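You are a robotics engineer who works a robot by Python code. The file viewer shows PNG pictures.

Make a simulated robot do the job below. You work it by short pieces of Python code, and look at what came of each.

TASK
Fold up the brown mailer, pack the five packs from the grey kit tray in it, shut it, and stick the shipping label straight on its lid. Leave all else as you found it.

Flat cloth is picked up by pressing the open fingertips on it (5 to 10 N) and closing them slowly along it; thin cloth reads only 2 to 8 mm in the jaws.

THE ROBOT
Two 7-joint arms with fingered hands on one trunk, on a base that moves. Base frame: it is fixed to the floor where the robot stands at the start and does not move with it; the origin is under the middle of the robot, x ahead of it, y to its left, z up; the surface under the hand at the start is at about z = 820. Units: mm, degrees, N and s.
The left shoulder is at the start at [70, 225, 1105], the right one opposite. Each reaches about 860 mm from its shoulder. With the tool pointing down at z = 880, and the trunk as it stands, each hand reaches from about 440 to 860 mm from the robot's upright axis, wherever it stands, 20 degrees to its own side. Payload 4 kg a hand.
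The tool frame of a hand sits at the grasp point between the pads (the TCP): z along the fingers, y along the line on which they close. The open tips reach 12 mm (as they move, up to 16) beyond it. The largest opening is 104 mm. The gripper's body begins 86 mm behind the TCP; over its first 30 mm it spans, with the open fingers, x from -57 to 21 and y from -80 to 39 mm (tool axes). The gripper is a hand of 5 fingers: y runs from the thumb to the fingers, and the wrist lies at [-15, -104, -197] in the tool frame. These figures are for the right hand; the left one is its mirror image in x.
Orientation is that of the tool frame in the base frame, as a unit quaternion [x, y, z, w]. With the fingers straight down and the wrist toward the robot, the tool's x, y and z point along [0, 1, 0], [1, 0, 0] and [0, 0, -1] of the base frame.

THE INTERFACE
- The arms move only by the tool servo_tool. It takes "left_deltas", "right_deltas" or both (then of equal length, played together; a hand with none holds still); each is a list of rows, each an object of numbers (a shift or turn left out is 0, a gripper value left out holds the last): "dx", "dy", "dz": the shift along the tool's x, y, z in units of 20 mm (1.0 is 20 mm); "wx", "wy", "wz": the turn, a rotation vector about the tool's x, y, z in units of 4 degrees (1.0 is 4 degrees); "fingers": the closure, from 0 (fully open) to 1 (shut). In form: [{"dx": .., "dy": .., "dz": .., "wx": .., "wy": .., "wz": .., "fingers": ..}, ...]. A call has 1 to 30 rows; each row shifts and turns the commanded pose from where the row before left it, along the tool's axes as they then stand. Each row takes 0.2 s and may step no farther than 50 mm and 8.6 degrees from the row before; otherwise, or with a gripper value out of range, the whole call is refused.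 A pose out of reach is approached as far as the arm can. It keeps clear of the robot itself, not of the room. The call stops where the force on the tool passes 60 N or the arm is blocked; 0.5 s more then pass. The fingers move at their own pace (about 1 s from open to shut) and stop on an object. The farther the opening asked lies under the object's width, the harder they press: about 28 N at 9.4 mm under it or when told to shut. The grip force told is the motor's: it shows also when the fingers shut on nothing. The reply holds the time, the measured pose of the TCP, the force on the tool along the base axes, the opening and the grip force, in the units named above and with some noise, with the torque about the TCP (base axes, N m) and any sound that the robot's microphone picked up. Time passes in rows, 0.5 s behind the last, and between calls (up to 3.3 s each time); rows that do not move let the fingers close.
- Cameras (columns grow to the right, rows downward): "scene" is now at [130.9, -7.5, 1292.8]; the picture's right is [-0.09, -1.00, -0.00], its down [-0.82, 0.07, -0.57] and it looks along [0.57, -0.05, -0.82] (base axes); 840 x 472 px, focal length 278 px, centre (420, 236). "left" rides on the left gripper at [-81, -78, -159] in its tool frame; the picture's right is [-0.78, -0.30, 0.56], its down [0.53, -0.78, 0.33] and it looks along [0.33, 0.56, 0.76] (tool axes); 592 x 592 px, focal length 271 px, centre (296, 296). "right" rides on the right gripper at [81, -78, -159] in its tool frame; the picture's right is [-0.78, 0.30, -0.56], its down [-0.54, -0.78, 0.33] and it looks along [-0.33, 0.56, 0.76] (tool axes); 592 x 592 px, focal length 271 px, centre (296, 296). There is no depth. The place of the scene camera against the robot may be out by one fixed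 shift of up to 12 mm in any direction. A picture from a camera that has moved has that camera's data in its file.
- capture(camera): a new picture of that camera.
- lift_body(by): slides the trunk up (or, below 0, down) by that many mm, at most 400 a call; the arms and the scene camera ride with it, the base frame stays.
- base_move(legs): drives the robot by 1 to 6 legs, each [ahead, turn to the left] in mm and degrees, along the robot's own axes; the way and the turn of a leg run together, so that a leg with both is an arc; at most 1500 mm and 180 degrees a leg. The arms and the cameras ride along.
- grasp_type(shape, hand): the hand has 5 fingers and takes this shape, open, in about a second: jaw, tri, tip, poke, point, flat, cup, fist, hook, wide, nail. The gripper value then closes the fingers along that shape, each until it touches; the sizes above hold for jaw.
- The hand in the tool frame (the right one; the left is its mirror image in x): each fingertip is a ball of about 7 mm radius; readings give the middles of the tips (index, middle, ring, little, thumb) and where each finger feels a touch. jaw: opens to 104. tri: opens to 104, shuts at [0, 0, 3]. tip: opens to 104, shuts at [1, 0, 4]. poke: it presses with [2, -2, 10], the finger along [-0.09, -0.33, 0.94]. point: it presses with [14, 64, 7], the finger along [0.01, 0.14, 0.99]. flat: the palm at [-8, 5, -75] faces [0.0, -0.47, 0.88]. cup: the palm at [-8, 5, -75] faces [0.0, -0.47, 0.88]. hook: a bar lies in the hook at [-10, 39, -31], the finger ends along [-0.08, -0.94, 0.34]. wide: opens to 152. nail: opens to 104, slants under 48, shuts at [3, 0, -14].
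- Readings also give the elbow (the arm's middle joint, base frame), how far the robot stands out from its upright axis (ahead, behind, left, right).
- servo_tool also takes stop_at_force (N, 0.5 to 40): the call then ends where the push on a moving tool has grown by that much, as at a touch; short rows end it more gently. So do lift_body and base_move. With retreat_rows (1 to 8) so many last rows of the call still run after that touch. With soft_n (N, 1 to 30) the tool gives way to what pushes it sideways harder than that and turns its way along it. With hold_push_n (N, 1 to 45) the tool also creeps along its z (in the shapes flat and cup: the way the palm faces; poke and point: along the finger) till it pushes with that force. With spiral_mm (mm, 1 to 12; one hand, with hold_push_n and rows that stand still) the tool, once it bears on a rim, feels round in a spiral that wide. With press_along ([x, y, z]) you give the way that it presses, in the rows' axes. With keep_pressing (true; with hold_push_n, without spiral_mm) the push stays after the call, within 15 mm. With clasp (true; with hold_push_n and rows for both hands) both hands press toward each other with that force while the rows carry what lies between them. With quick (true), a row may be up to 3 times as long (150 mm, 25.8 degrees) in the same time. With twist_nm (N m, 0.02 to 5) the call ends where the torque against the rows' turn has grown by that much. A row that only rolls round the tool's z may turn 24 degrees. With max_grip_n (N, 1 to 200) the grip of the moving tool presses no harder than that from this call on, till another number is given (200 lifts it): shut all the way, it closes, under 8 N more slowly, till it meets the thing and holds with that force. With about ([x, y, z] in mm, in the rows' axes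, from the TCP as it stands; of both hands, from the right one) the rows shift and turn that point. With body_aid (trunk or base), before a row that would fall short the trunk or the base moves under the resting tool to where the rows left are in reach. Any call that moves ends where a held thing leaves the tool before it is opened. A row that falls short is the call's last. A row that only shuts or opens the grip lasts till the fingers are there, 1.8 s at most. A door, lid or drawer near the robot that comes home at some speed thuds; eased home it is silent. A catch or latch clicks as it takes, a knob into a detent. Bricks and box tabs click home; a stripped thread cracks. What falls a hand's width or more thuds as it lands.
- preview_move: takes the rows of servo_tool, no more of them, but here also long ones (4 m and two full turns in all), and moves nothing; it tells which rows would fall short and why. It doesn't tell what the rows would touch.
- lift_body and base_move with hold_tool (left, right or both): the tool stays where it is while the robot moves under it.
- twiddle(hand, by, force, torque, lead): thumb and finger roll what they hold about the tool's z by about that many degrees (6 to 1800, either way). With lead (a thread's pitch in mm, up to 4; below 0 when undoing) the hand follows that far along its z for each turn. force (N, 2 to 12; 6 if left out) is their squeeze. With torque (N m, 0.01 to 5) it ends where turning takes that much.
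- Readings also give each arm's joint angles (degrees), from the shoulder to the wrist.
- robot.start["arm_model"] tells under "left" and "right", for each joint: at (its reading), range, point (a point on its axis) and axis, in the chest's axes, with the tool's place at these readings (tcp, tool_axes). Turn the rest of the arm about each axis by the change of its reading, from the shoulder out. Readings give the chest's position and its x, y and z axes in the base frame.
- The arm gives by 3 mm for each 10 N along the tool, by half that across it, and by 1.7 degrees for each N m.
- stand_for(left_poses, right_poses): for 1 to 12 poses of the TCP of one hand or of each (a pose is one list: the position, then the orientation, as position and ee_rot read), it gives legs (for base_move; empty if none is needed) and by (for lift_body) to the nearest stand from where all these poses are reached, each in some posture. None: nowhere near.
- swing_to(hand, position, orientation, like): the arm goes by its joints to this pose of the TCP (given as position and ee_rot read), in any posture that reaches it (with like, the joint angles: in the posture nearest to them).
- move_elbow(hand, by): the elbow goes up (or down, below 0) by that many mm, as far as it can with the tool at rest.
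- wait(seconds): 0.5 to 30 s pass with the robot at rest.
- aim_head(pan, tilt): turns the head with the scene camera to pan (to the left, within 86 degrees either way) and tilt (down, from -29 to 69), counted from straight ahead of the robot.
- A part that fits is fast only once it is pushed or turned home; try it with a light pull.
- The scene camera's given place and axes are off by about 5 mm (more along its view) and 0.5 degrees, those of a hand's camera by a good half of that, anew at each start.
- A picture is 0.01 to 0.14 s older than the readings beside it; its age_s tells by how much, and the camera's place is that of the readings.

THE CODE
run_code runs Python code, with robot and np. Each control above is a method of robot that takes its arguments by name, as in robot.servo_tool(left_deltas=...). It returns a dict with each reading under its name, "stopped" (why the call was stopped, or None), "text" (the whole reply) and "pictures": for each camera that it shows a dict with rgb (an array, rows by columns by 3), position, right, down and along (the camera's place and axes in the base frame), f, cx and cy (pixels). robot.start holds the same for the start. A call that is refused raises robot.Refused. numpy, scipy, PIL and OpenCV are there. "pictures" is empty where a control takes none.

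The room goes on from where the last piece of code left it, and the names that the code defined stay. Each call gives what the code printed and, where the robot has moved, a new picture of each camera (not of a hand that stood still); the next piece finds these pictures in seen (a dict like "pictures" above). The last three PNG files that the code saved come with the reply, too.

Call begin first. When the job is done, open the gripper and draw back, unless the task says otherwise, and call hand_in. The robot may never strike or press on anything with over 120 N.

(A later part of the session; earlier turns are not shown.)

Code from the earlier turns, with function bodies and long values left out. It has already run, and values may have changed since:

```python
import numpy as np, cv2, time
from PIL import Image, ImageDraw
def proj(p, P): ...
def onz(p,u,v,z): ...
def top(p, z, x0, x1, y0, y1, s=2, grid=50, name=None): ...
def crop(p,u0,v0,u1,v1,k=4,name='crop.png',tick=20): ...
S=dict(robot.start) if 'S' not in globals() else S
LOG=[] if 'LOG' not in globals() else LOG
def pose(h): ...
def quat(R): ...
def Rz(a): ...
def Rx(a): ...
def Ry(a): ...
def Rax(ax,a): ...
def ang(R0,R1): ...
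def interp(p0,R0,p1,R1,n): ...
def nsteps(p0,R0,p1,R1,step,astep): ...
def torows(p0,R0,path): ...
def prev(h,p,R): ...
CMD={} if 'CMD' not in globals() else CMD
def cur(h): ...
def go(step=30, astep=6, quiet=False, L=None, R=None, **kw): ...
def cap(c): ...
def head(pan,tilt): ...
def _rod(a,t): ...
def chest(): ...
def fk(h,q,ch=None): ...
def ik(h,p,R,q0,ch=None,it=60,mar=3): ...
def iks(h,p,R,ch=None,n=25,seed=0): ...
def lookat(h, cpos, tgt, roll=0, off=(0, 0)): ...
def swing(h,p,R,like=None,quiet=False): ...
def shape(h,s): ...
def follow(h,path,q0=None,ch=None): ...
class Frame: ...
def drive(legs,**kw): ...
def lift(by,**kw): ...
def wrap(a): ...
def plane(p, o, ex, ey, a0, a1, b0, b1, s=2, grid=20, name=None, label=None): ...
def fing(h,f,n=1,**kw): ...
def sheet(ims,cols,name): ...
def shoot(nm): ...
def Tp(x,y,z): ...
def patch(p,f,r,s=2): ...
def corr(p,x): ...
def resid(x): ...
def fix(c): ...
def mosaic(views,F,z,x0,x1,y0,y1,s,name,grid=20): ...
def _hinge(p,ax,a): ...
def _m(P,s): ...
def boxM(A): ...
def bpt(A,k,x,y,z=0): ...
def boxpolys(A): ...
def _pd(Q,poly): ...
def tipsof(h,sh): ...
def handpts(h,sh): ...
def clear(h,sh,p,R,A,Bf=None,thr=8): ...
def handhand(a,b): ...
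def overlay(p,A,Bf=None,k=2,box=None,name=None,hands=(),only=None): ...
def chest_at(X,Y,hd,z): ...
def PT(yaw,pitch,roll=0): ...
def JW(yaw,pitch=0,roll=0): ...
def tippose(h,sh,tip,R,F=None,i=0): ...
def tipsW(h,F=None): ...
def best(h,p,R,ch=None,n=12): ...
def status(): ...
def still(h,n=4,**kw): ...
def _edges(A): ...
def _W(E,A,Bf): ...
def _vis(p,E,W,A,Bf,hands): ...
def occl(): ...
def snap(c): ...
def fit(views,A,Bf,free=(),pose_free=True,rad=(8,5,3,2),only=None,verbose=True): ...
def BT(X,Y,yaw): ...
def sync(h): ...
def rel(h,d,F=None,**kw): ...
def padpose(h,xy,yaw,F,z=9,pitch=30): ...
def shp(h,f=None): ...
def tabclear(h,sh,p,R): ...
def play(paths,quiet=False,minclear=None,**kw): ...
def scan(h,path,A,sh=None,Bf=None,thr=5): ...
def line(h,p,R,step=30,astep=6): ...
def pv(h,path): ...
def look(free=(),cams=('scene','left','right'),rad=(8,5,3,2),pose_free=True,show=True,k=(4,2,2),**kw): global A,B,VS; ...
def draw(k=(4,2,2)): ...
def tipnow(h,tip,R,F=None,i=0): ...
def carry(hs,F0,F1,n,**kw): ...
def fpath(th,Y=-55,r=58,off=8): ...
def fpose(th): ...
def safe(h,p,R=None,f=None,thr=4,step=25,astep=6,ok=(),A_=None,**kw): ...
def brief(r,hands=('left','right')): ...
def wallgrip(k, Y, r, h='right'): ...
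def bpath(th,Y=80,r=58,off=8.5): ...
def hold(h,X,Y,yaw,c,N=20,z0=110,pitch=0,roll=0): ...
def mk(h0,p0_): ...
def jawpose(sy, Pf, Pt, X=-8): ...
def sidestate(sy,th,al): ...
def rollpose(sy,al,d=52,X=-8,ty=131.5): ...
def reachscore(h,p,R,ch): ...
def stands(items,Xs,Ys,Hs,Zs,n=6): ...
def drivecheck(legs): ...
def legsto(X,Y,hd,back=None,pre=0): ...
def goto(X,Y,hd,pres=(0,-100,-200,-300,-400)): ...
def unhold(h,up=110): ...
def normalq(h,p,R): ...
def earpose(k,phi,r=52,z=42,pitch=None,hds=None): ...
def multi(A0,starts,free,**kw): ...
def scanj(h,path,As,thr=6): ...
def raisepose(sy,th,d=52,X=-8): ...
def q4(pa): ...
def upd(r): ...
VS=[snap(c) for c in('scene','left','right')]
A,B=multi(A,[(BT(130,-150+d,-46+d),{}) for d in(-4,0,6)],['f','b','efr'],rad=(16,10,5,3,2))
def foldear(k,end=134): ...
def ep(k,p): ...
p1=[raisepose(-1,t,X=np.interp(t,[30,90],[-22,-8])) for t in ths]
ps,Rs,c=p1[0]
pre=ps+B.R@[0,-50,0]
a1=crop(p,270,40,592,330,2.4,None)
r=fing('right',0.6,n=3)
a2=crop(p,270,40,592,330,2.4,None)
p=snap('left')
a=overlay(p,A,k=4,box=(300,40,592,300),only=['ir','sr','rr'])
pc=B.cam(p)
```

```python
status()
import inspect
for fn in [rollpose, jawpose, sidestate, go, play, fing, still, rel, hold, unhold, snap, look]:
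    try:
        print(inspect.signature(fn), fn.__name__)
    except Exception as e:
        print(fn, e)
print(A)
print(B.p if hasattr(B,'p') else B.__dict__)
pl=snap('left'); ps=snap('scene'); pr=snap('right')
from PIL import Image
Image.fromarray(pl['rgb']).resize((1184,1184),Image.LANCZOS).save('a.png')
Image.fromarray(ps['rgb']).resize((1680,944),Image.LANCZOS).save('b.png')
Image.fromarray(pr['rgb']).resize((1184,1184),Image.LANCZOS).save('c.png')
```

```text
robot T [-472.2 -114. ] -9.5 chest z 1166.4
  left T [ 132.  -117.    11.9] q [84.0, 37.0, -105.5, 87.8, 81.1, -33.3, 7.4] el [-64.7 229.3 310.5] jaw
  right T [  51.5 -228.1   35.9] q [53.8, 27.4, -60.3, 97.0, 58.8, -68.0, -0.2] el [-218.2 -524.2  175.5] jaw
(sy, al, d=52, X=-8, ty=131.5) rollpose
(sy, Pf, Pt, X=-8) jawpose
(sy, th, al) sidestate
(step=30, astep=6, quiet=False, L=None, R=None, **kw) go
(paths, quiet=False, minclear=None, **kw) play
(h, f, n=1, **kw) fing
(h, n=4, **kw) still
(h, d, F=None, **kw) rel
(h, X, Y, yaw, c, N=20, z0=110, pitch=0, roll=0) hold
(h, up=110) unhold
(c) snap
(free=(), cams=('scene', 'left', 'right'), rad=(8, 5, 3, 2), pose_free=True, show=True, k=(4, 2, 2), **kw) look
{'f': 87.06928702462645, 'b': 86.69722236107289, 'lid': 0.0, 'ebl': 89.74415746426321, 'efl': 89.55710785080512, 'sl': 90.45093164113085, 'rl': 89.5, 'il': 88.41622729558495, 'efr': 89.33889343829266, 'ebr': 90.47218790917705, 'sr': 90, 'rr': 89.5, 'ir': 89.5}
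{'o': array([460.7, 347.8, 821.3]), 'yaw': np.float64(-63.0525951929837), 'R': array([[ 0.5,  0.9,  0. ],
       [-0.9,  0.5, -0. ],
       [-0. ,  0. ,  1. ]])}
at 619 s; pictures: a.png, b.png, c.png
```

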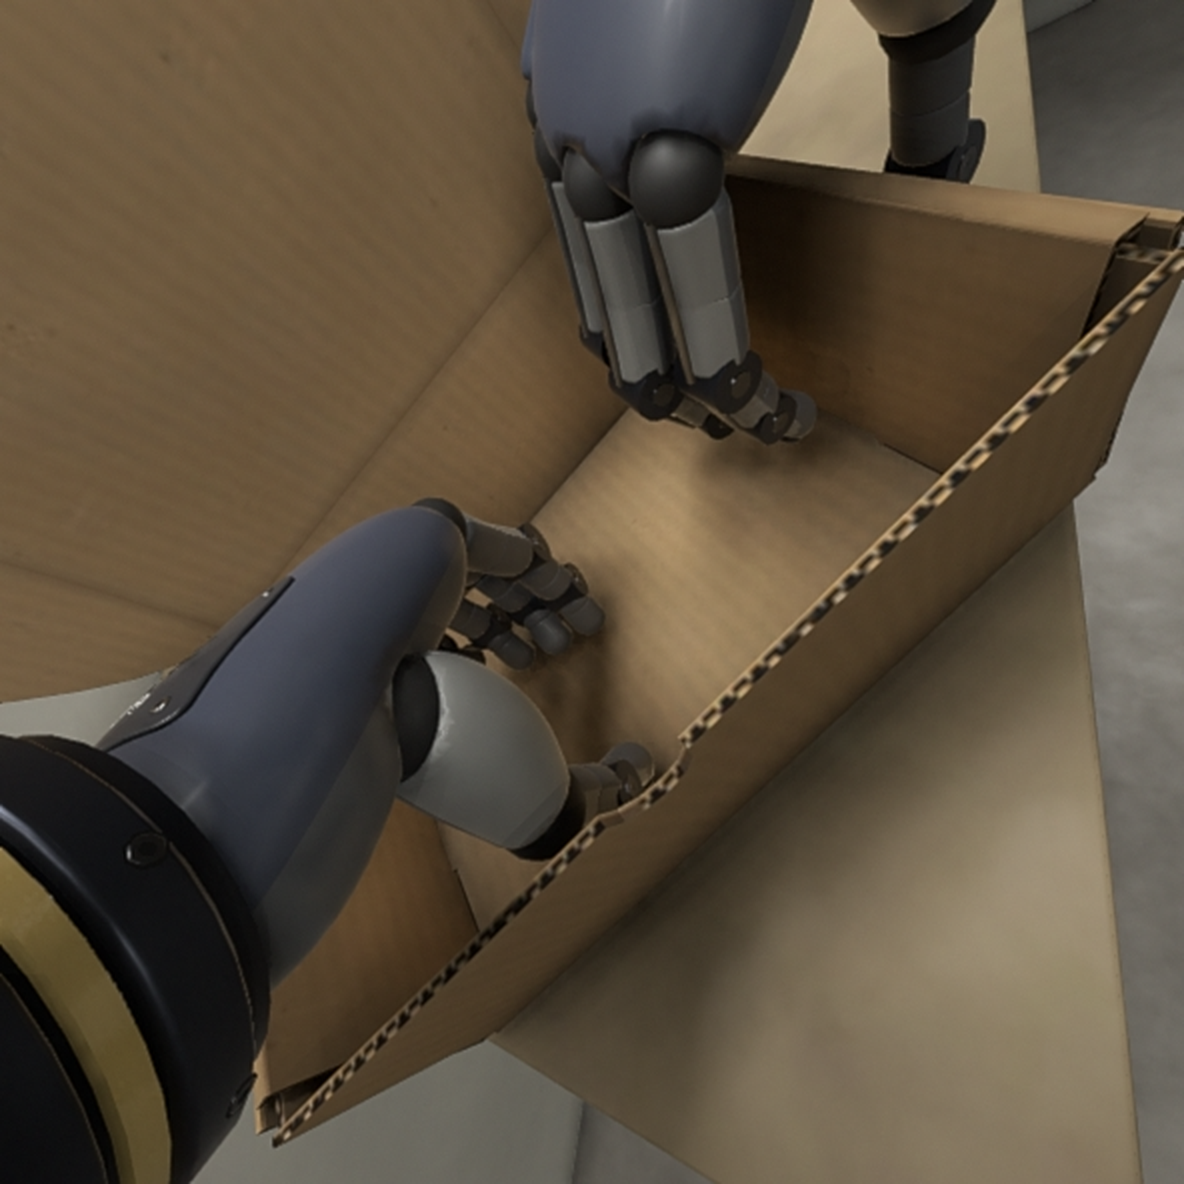

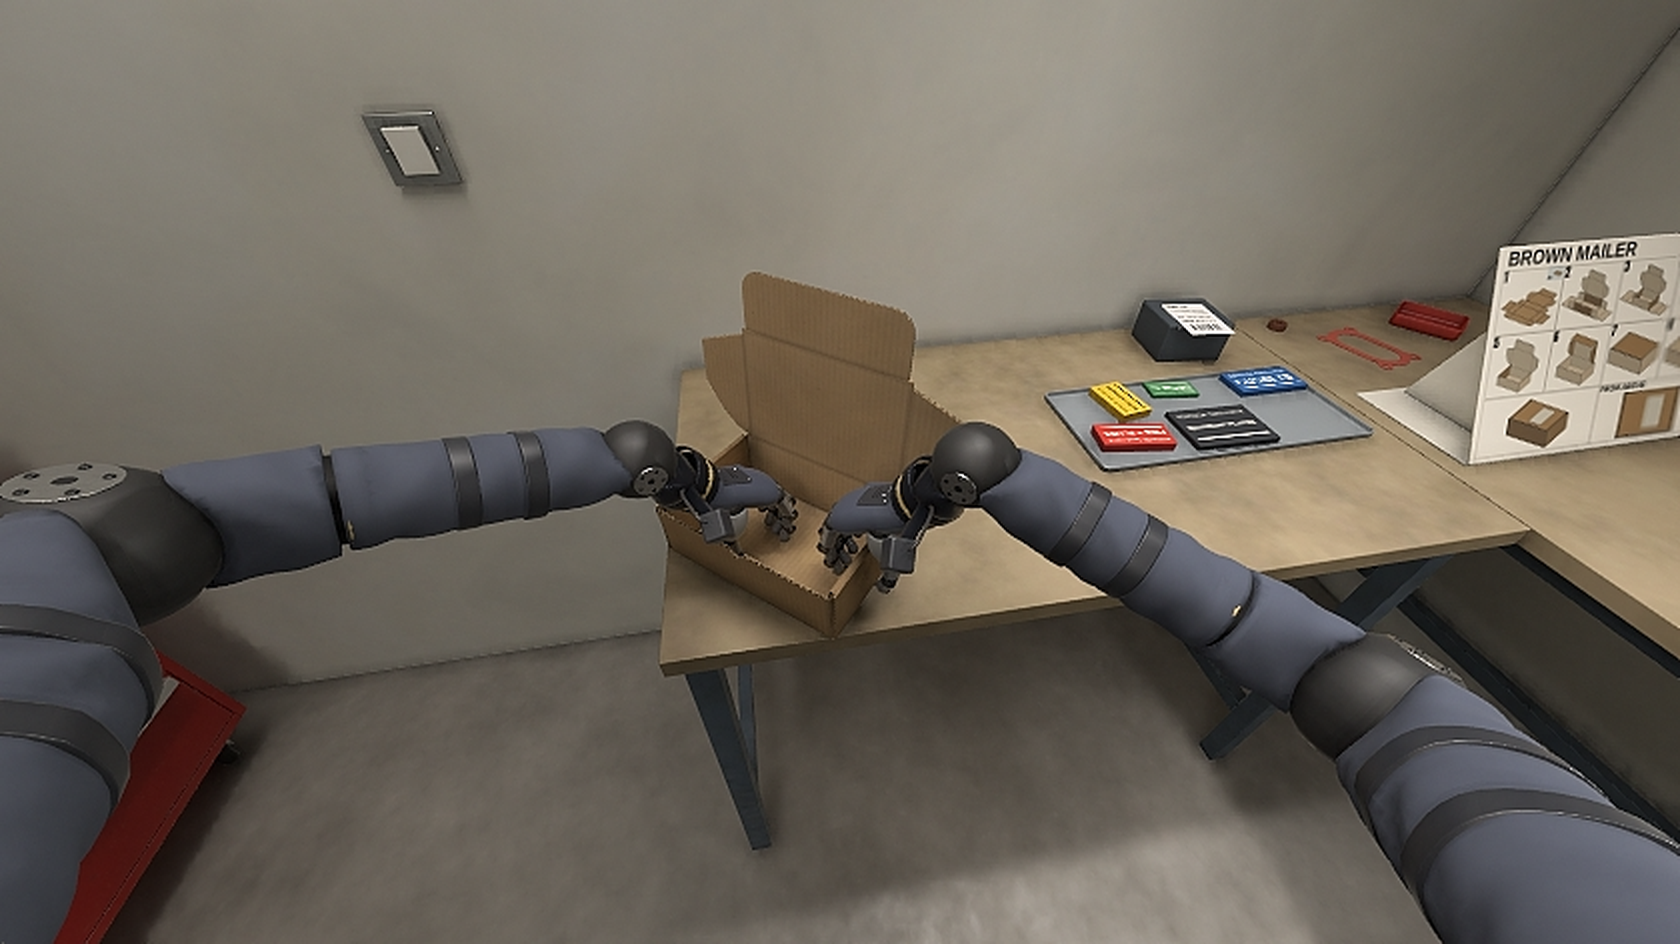

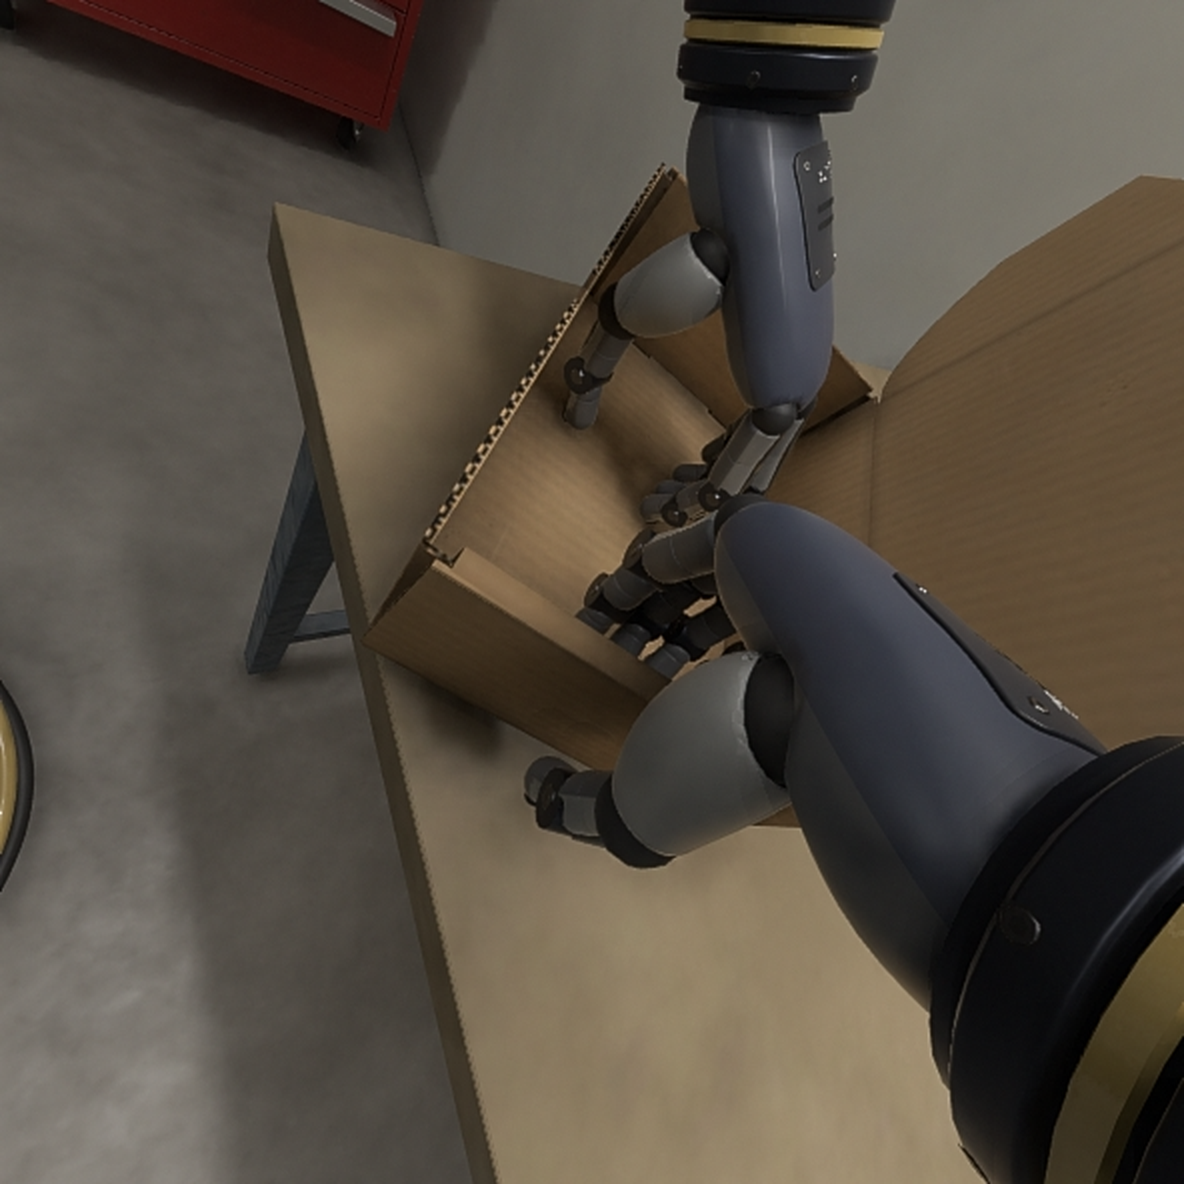

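```python
print(S['text'][:3000])
p,R=pose('right')
print(B.ip(p), B.iM(R))
print(tipsW('right',B))
print(B.ip(CMD['right'][0]) if isinstance(CMD['right'],(list,tuple)) else CMD['right'])
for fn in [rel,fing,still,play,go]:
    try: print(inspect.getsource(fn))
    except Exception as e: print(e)
```

```text
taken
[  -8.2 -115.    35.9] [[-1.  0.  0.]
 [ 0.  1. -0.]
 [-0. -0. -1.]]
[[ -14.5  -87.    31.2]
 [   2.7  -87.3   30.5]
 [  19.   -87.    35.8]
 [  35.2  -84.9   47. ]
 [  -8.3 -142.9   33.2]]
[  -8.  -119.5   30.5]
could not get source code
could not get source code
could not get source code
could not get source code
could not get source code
at 619 s; pictures: none, as the robot has not moved
```

```python
r=robot.wait(seconds=0.5); upd(r); print(r['text'])
print(r.keys())
```

```text
t: 619.3
left_position: [469.6, 377.7, 833.2]
left_ee_rot: [0.995, 0.101, -0.001, 0.005]
left_wrist_force: [0.3, -5.3, 18.3]
left_mean force: [-0.1, -3.47, 18.25]
left_still pressing with: 18
left_ft_torque: [0.08, 0.08, 0.04]
left_opening: 49.6
left_finger_force: 0.5
left_shape: jaw
left_fingertips: [[-5.1, 33.7, 4.4], [10.7, 34.2, 3.0], [27.8, 35.0, 0.7], [41.6, 36.0, -12.6], [-1.7, -25.6, 1.7]]
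left_touch: [[-10.7, 34.8, 11.1], [8.2, 33.0, 10.9], -, -, [-5.5, -29.3, 10.7]]
left_joint angles: [84.0, 37.0, -105.5, 87.8, 81.2, -33.3, 7.4]
left_elbow: [410.8, 771.6, 1131.8]
right_position: [354.5, 303.0, 857.2]
right_ee_rot: [0.523, 0.852, -0.016, -0.005]
right_wrist_force: [-0.3, -0.5, 0.0]
right_mean force: [0.52, -0.08, -0.06]
right_ft_torque: [0.0, 0.03, 0.01]
right_opening: 41.5
right_finger_force: 0.0
right_shape: jaw
right_fingertips: [[6.4, 28.2, 3.7], [-10.8, 27.9, 4.6], [-27.2, 28.0, -0.6], [-43.5, 29.8, -11.7], [0.1, -27.8, 3.6]]
right_joint angles: [53.8, 27.4, -60.3, 97.0, 58.8, -68.0, -0.2]
right_elbow: [-3.7, 123.9, 996.8]
trunk travel left (down, up): [-661.0, 279.0]
robot x, y, heading: [-93.0, 598.0, -30.6]
stands out: [667.0, 270.0, 483.0, 439.0]
chest position: [-95.5, 594.9, 1166.4]
chest axes: [[0.8605, -0.5094, 0.0018], [0.5094, 0.8605, 0.0008], [-0.002, 0.0002, 1.0]]
head pan, tilt: [0.0, 42.0]
stops so far: 1, the hardest at 62 N
dict_keys(['stopped', 'text', 't', 'left_position', 'left_ee_rot', 'left_wrist_force', 'left_mean force', 'left_still pressing with', 'left_ft_torque', 'left_opening', 'left_finger_force', 'left_shape', 'left_fingertips', 'left_touch', 'left_joint angles', 'left_elbow', 'right_position', 'right_ee_rot', 'right_wrist_force', 'right_mean force', 'right_ft_torque', 'right_opening', 'right_finger_force', 'right_shape', 'right_fingertips', 'right_joint angles', 'right_elbow', 'trunk travel left (down, up)', 'robot x, y, heading', 'stands out', 'chest position', 'chest axes', 'head pan, tilt', 'stops so far', 'pictures'])
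at 619 s; pictures: scene
```

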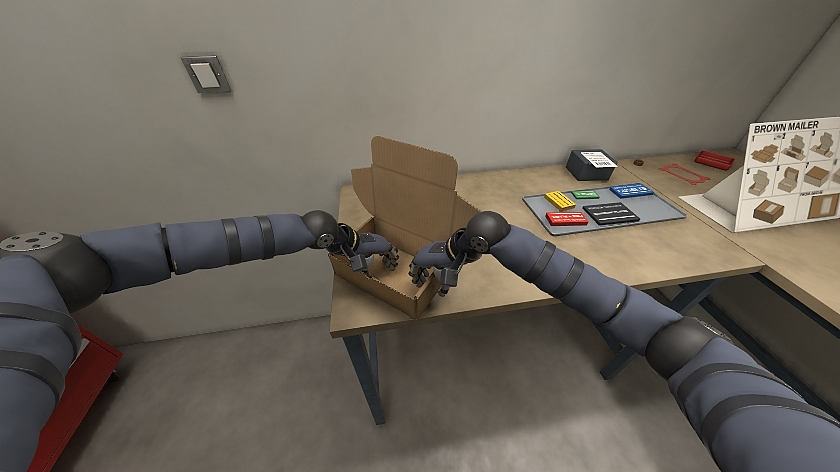

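```python
sync('right')
p,R=rollpose(-1,180)[:2]
print(B.ip(p),B.iM(R))
r=go(R=(B.P([-8,-117.0,27]),R,0.6),step=5,stop_at_force=8)
print(B.ip(pose('right')[0]), S['right_wrist_force'])
r=fing('right',0.72,1)
print(S['right_opening'],S['right_finger_force'],B.iv(S['right_wrist_force']))
print(tipsW('right',B))
r=fing('right',0.80,1)
print(S['right_opening'],S['right_finger_force'],B.iv(S['right_wrist_force']))
print(tipsW('right',B))
r=fing('right',1.0,3)
print(S['right_opening'],S['right_finger_force'],B.iv(S['right_wrist_force']))
print(tipsW('right',B))
```

```text
[  -8.  -119.5   30.5] [[-1.  0. -0.]
 [ 0.  1. -0.]
 [ 0. -0. -1.]]
t=620.7
  r T=[  46.8 -234.    22.1] F=[ 0.1  1.1 -0.7] op=41.5 gf=0.2
  left_still pressing with: 18 | left_touch: [[-10.2, 34.5, 10.9], [9.4, 32.9, 11.1], -, -, [-6.0, -28.5, 10.9]]
[  -7.7 -122.5   22.1] [0.5, 1.0, -0.7]
t=622.6
  r T=[  47.6 -233.    21.5] F=[0.5 0.5 0.2] op=28.4 gf=0.1
  left_still pressing with: 18 | left_touch: [[-10.3, 35.2, 10.8], [8.5, 33.1, 11.1], -, -, [-6.1, -28.9, 11.0]] | right_touch: [[6.0, 16.3, 5.5], [-10.9, 16.4, 4.9], -, -, -]
28.4 0.1 [0.6 0.8 0.5]
[[ -13.9  -99.1   16.7]
 [   2.9  -99.1   16. ]
 [  19.2  -99.4   20.1]
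 [  34.4  -96.4   32.4]
 [  -7.4 -144.5   18.7]]
t=623.7
  r T=[  47.9 -232.4   21.2] F=[ 1.6  1.9 -0.1] op=19.5 gf=7.4
  left_still pressing with: 18 | left_touch: [[-10.5, 35.3, 11.1], [8.8, 33.5, 10.5], -, -, [-6.6, -28.7, 10.6]] | right_touch: [[6.7, 11.8, 5.2], [-11.3, 11.5, 4.2], [-26.4, 12.1, 1.0], -, [1.2, -2.9, -0.2]]
19.5 7.4 [-0.5  3.3  0.7]
[[ -14.5 -103.6   16.2]
 [   2.9 -102.4   16.3]
 [  18.9 -103.3   20.4]
 [  33.7 -104.3   31.8]
 [  -9.7 -129.6   21.5]]
t=625.5
  r T=[  48.  -233.4   21.4] F=[ 0.3 -0.3  0.2] op=11.1 gf=27.5
  left_still pressing with: 18 | left_touch: [[-10.4, 34.8, 10.5], [9.1, 32.2, 11.0], -, -, [-6.0, -29.2, 11.2]] | right_touch: [[6.5, 7.4, 4.1], [-10.6, 8.0, 2.5], [-26.8, 7.9, 0.0], [-41.3, 7.7, -11.8], [1.1, -0.6, 0.4]]
11.1 27.5 [ 1.1 -1.6  1. ]
[[ -14.2 -109.1   16.9]
 [   2.1 -108.3   17.7]
 [  19.7 -107.4   20.7]
 [  35.1 -108.2   32. ]
 [  -8.5 -126.8   21.3]]
at 626 s; pictures: scene, right
```

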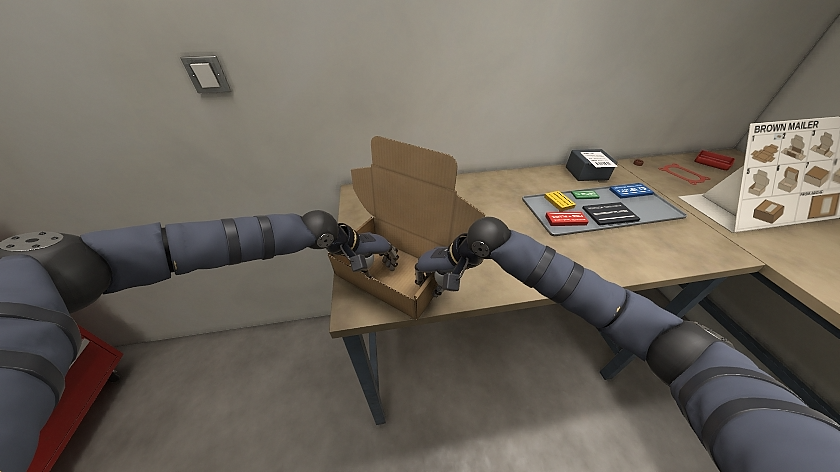

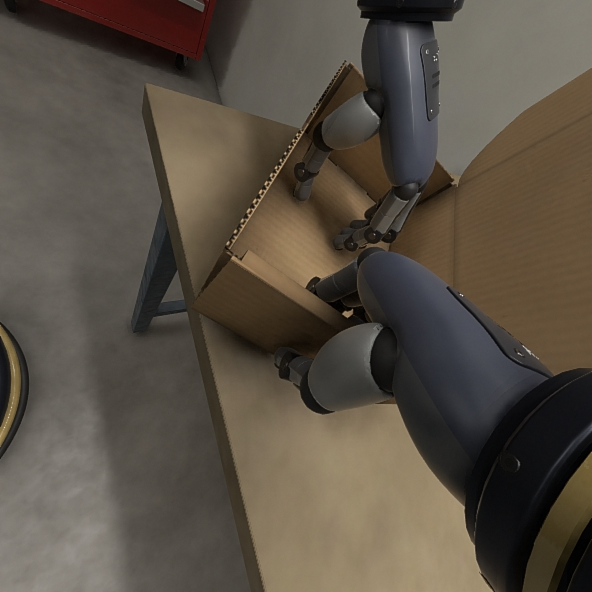

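```python
r=fing('right',0.6,3)
print(B.ip(pose('right')[0]))
r=robot.wait(seconds=1.5); upd(r)
pl=snap('left')
crop(pl,300,50,592,290,4,'a.png')
top(B.cam(pl),2.5,-100,100,-150,-40,6,10,'b.png')
```

```text
SOUND: heard: click, click
t=627.3
  r T=[  47.4 -233.    23.3] F=[ 0.  -0.7 -0.1] op=42.1 gf=0.1
  left_still pressing with: 18 | left_touch: [[-9.8, 35.0, 11.2], [9.2, 33.2, 11.2], -, -, [-5.7, -28.5, 11.3]] | heard: click, click
[  -7.9 -121.3   23.3]
at 629 s; pictures: scene, right, a.png, b.png
```

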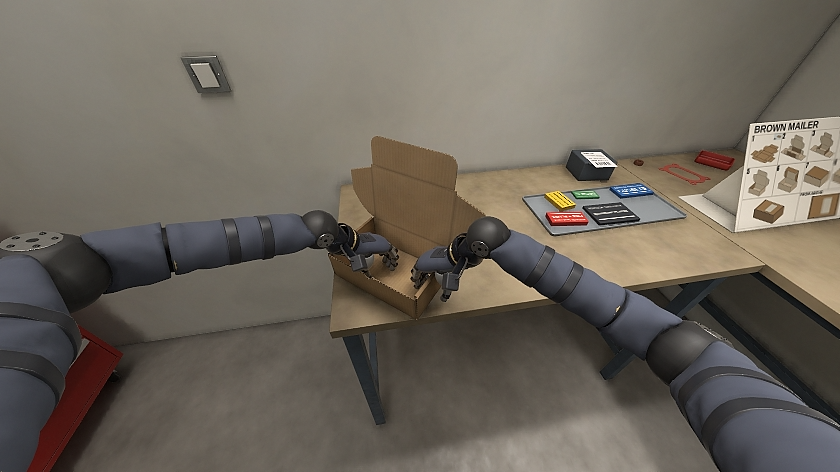

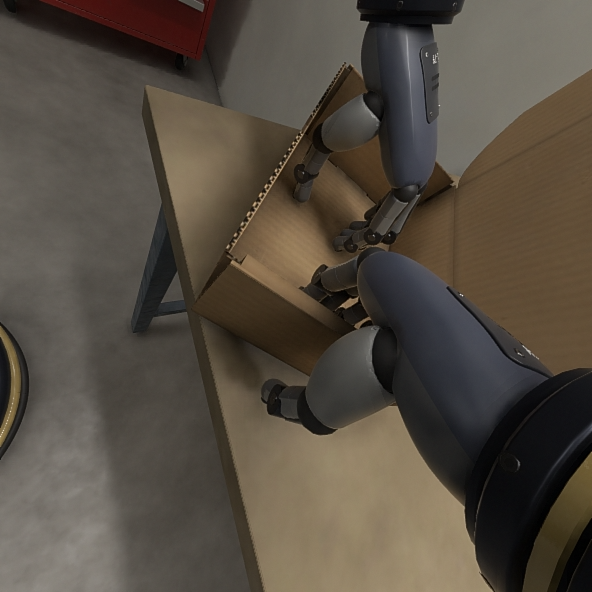

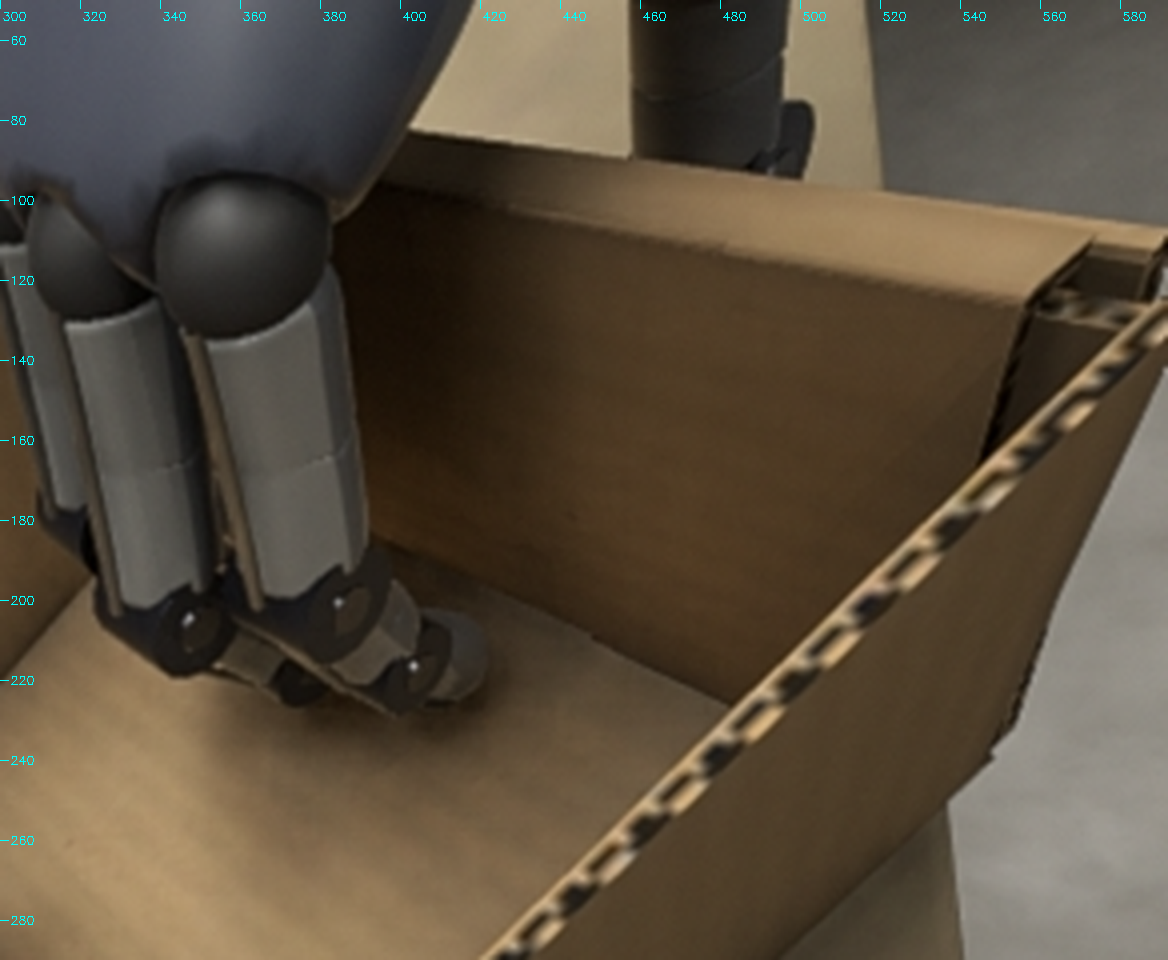

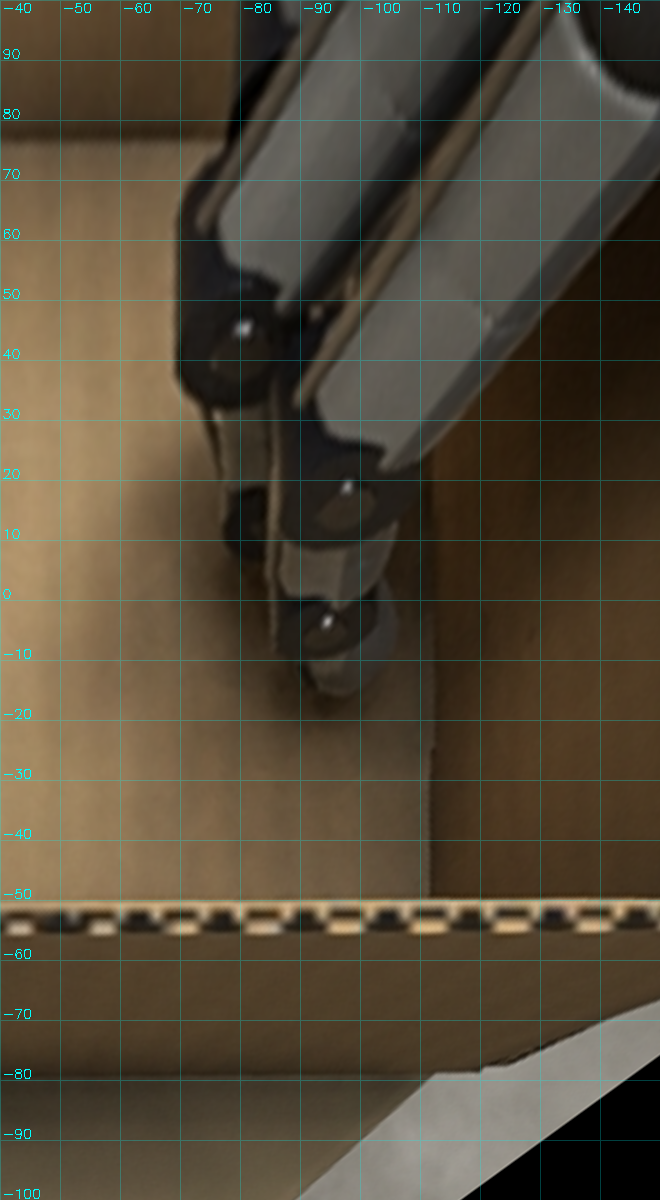

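```python
A.update(sidestate(-1,90,179))
r=rel('right',[0,0,100],F=B,stop_at_force=8)
print(B.ip(pose('right')[0]))
pr=snap('right'); pl=snap('left')
Image.fromarray(pr['rgb']).resize((1184,1184),Image.LANCZOS).save('a.png')
Image.fromarray(pl['rgb']).resize((1184,1184),Image.LANCZOS).save('b.png')
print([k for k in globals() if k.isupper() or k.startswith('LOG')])
```

```text
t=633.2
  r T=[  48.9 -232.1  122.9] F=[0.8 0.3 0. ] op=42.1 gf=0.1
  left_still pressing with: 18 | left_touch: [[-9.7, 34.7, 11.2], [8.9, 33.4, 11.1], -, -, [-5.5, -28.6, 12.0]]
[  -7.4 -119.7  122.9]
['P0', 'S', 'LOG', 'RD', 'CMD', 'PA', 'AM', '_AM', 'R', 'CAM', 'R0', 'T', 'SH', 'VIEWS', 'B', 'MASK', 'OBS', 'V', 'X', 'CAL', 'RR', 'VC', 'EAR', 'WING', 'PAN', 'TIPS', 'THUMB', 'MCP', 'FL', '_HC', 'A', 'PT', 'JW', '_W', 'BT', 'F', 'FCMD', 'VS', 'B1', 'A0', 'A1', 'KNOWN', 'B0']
at 633 s; pictures: scene, right, a.png, b.png
```

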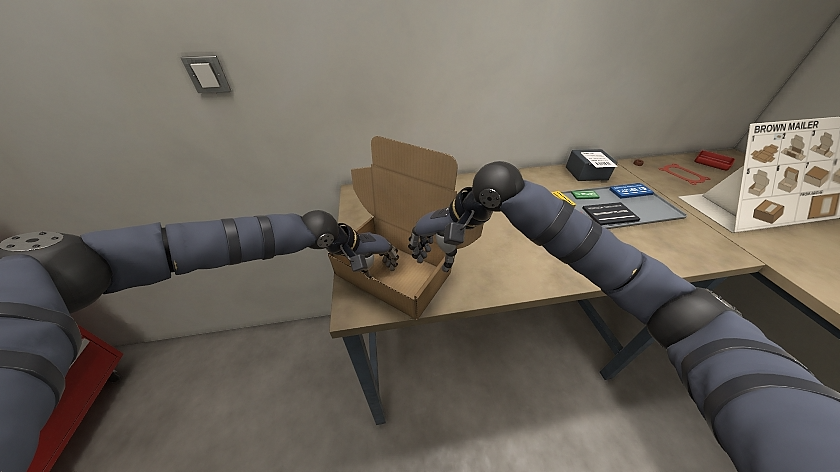

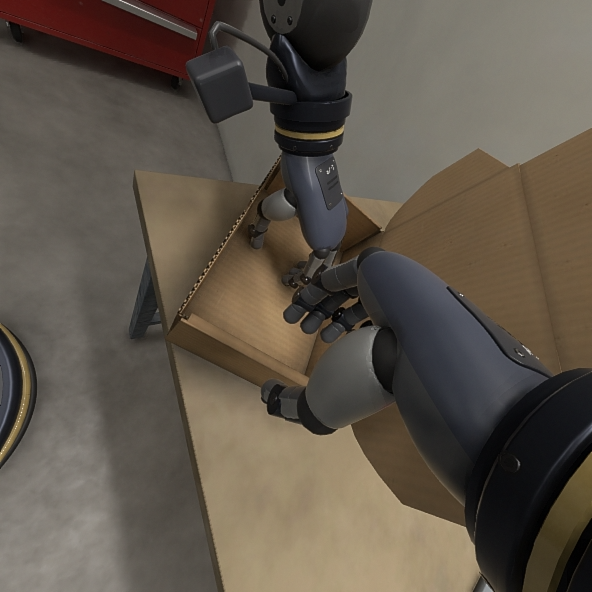

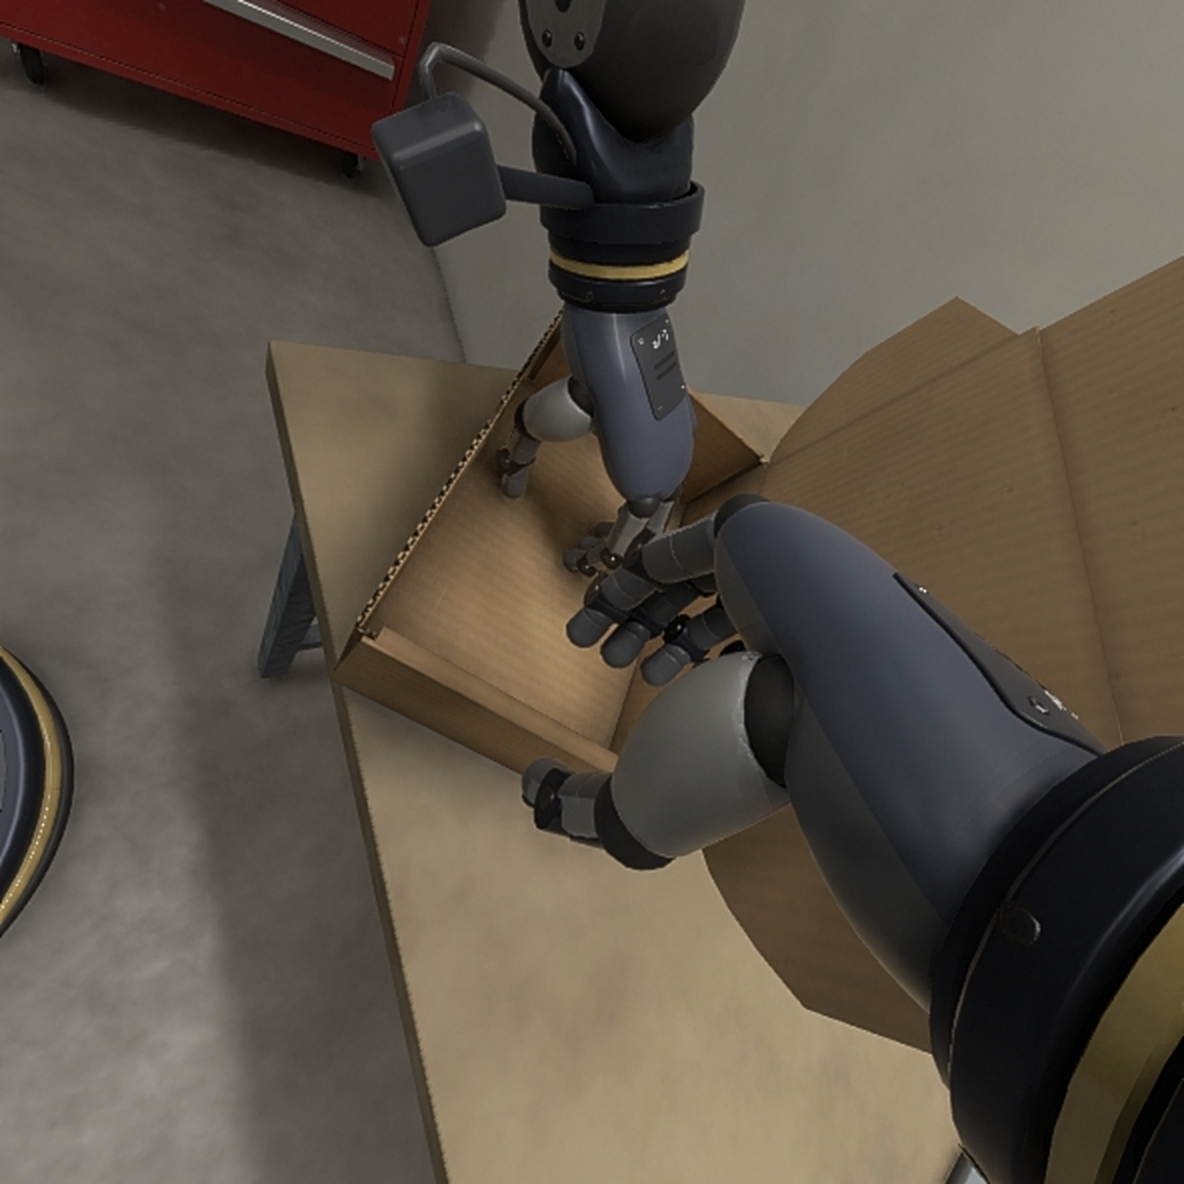

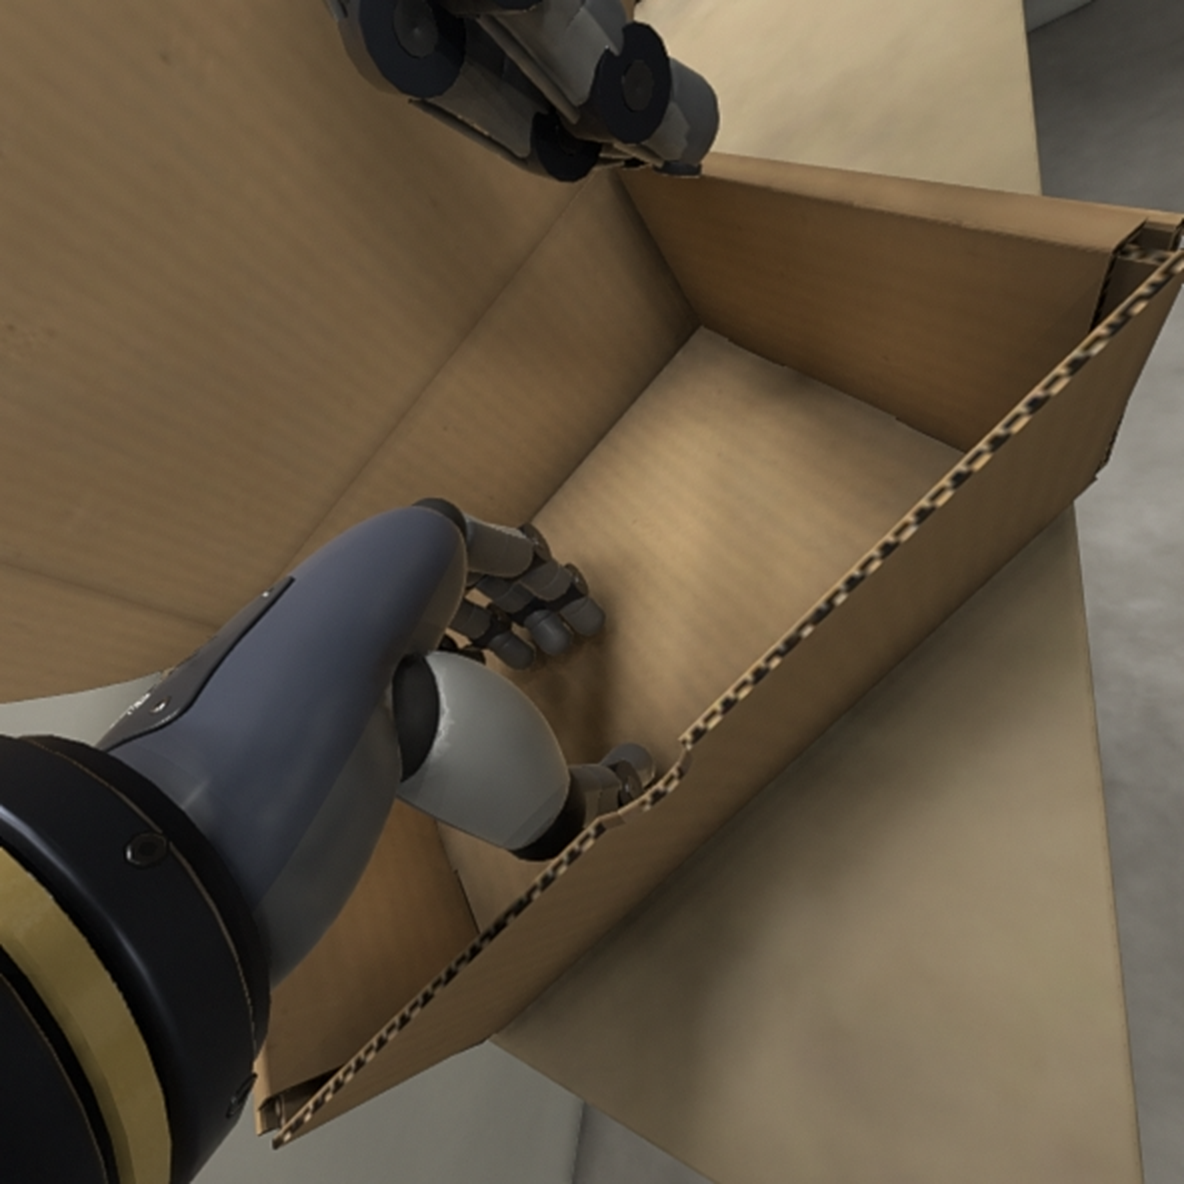

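```python
print(type(LOG),len(LOG))
print(LOG[-1] if len(LOG) else None)
for e in LOG:
    s=str(e)
    if 'heard' in s:
        i=s.find('heard'); print(s[:30], s[i:i+60])
```

```text
<class 'list'> 116
taken
t: 627.3
left_position: [469.6 heard: click, click
stops so far: 1, the hardest at 62 N
at 633 s; pictures: none, as the robot has not moved
```

```python
import re
ts=[re.findall(r't: ([\d.]+)',str(e))[:1] for e in LOG]
print([t[0] for t in ts if t])
```

```text
['496.1', '498.0', '499.1', '499.6', '500.8', '503.1', '506.8', '507.3', '509.2', '509.7', '512.6', '514.9', '521.2', '524.2', '530.5', '532.5', '533.9', '535.7', '536.8', '538.0', '539.9', '540.5', '543.0', '544.9', '546.5', '549.2', '550.0', '551.3', '551.9', '558.6', '560.5', '561.4', '564.1', '567.0', '568.5', '569.5', '571.4', '571.9', '572.7', '573.2', '579.7', '581.3', '582.1', '584.6', '586.6', '587.5', '591.2', '592.5', '593.0', '594.0', '603.8', '604.5', '610.6', '611.4', '613.5', '614.7', '615.4', '618.1', '618.8', '619.3', '619.8', '620.7', '622.6', '623.7', '625.5', '627.3', '628.8', '633.2']
at 633 s; pictures: none, as the robot has not moved
```

```python
unhold('left',130)
status()
print(B.ip(pose('left')[0]))
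look(free=['f','b','lid','sl','sr'],show=True)
print(A)
```

```text
!! off left [  1.3   5.  -12.3] 0.7
preview left OK
robot T [-472.2 -114. ] -9.5 chest z 1166.1
  left T [ 132.2 -112.2  143.8] q [94.7, 41.0, -97.6, 94.0, 89.3, -47.8, 6.6] el [-75.5 249.7 363.5] jaw
  right T [  49.5 -231.2  122.2] q [62.0, 26.8, -56.1, 99.7, 65.7, -78.4, 3.2] el [-196.4 -525.4  212.2] jaw
[-25.6  25.2 143.8]
fit T [ 134. -148.] yaw -41.7 {'f': (88.3, 131), 'b': (89.0, 17), 'lid': (-3.3, 3), 'sl': (89.6, 7), 'sr': (91.1, 29)} n 549 inl 0.77
{'f': 88.27824418006571, 'b': 89.04173074464723, 'lid': -3.311676861828373, 'ebl': 89.74415746426321, 'efl': 89.55710785080512, 'sl': 89.60334143857935, 'rl': 89.5, 'il': 88.41622729558495, 'efr': 89.33889343829266, 'ebr': 90.47218790917705, 'sr': 91.12827390022059, 'rr': 89.5, 'ir': 89.5}
at 636 s; pictures: scene, left, a.png, b.png, c.png
```

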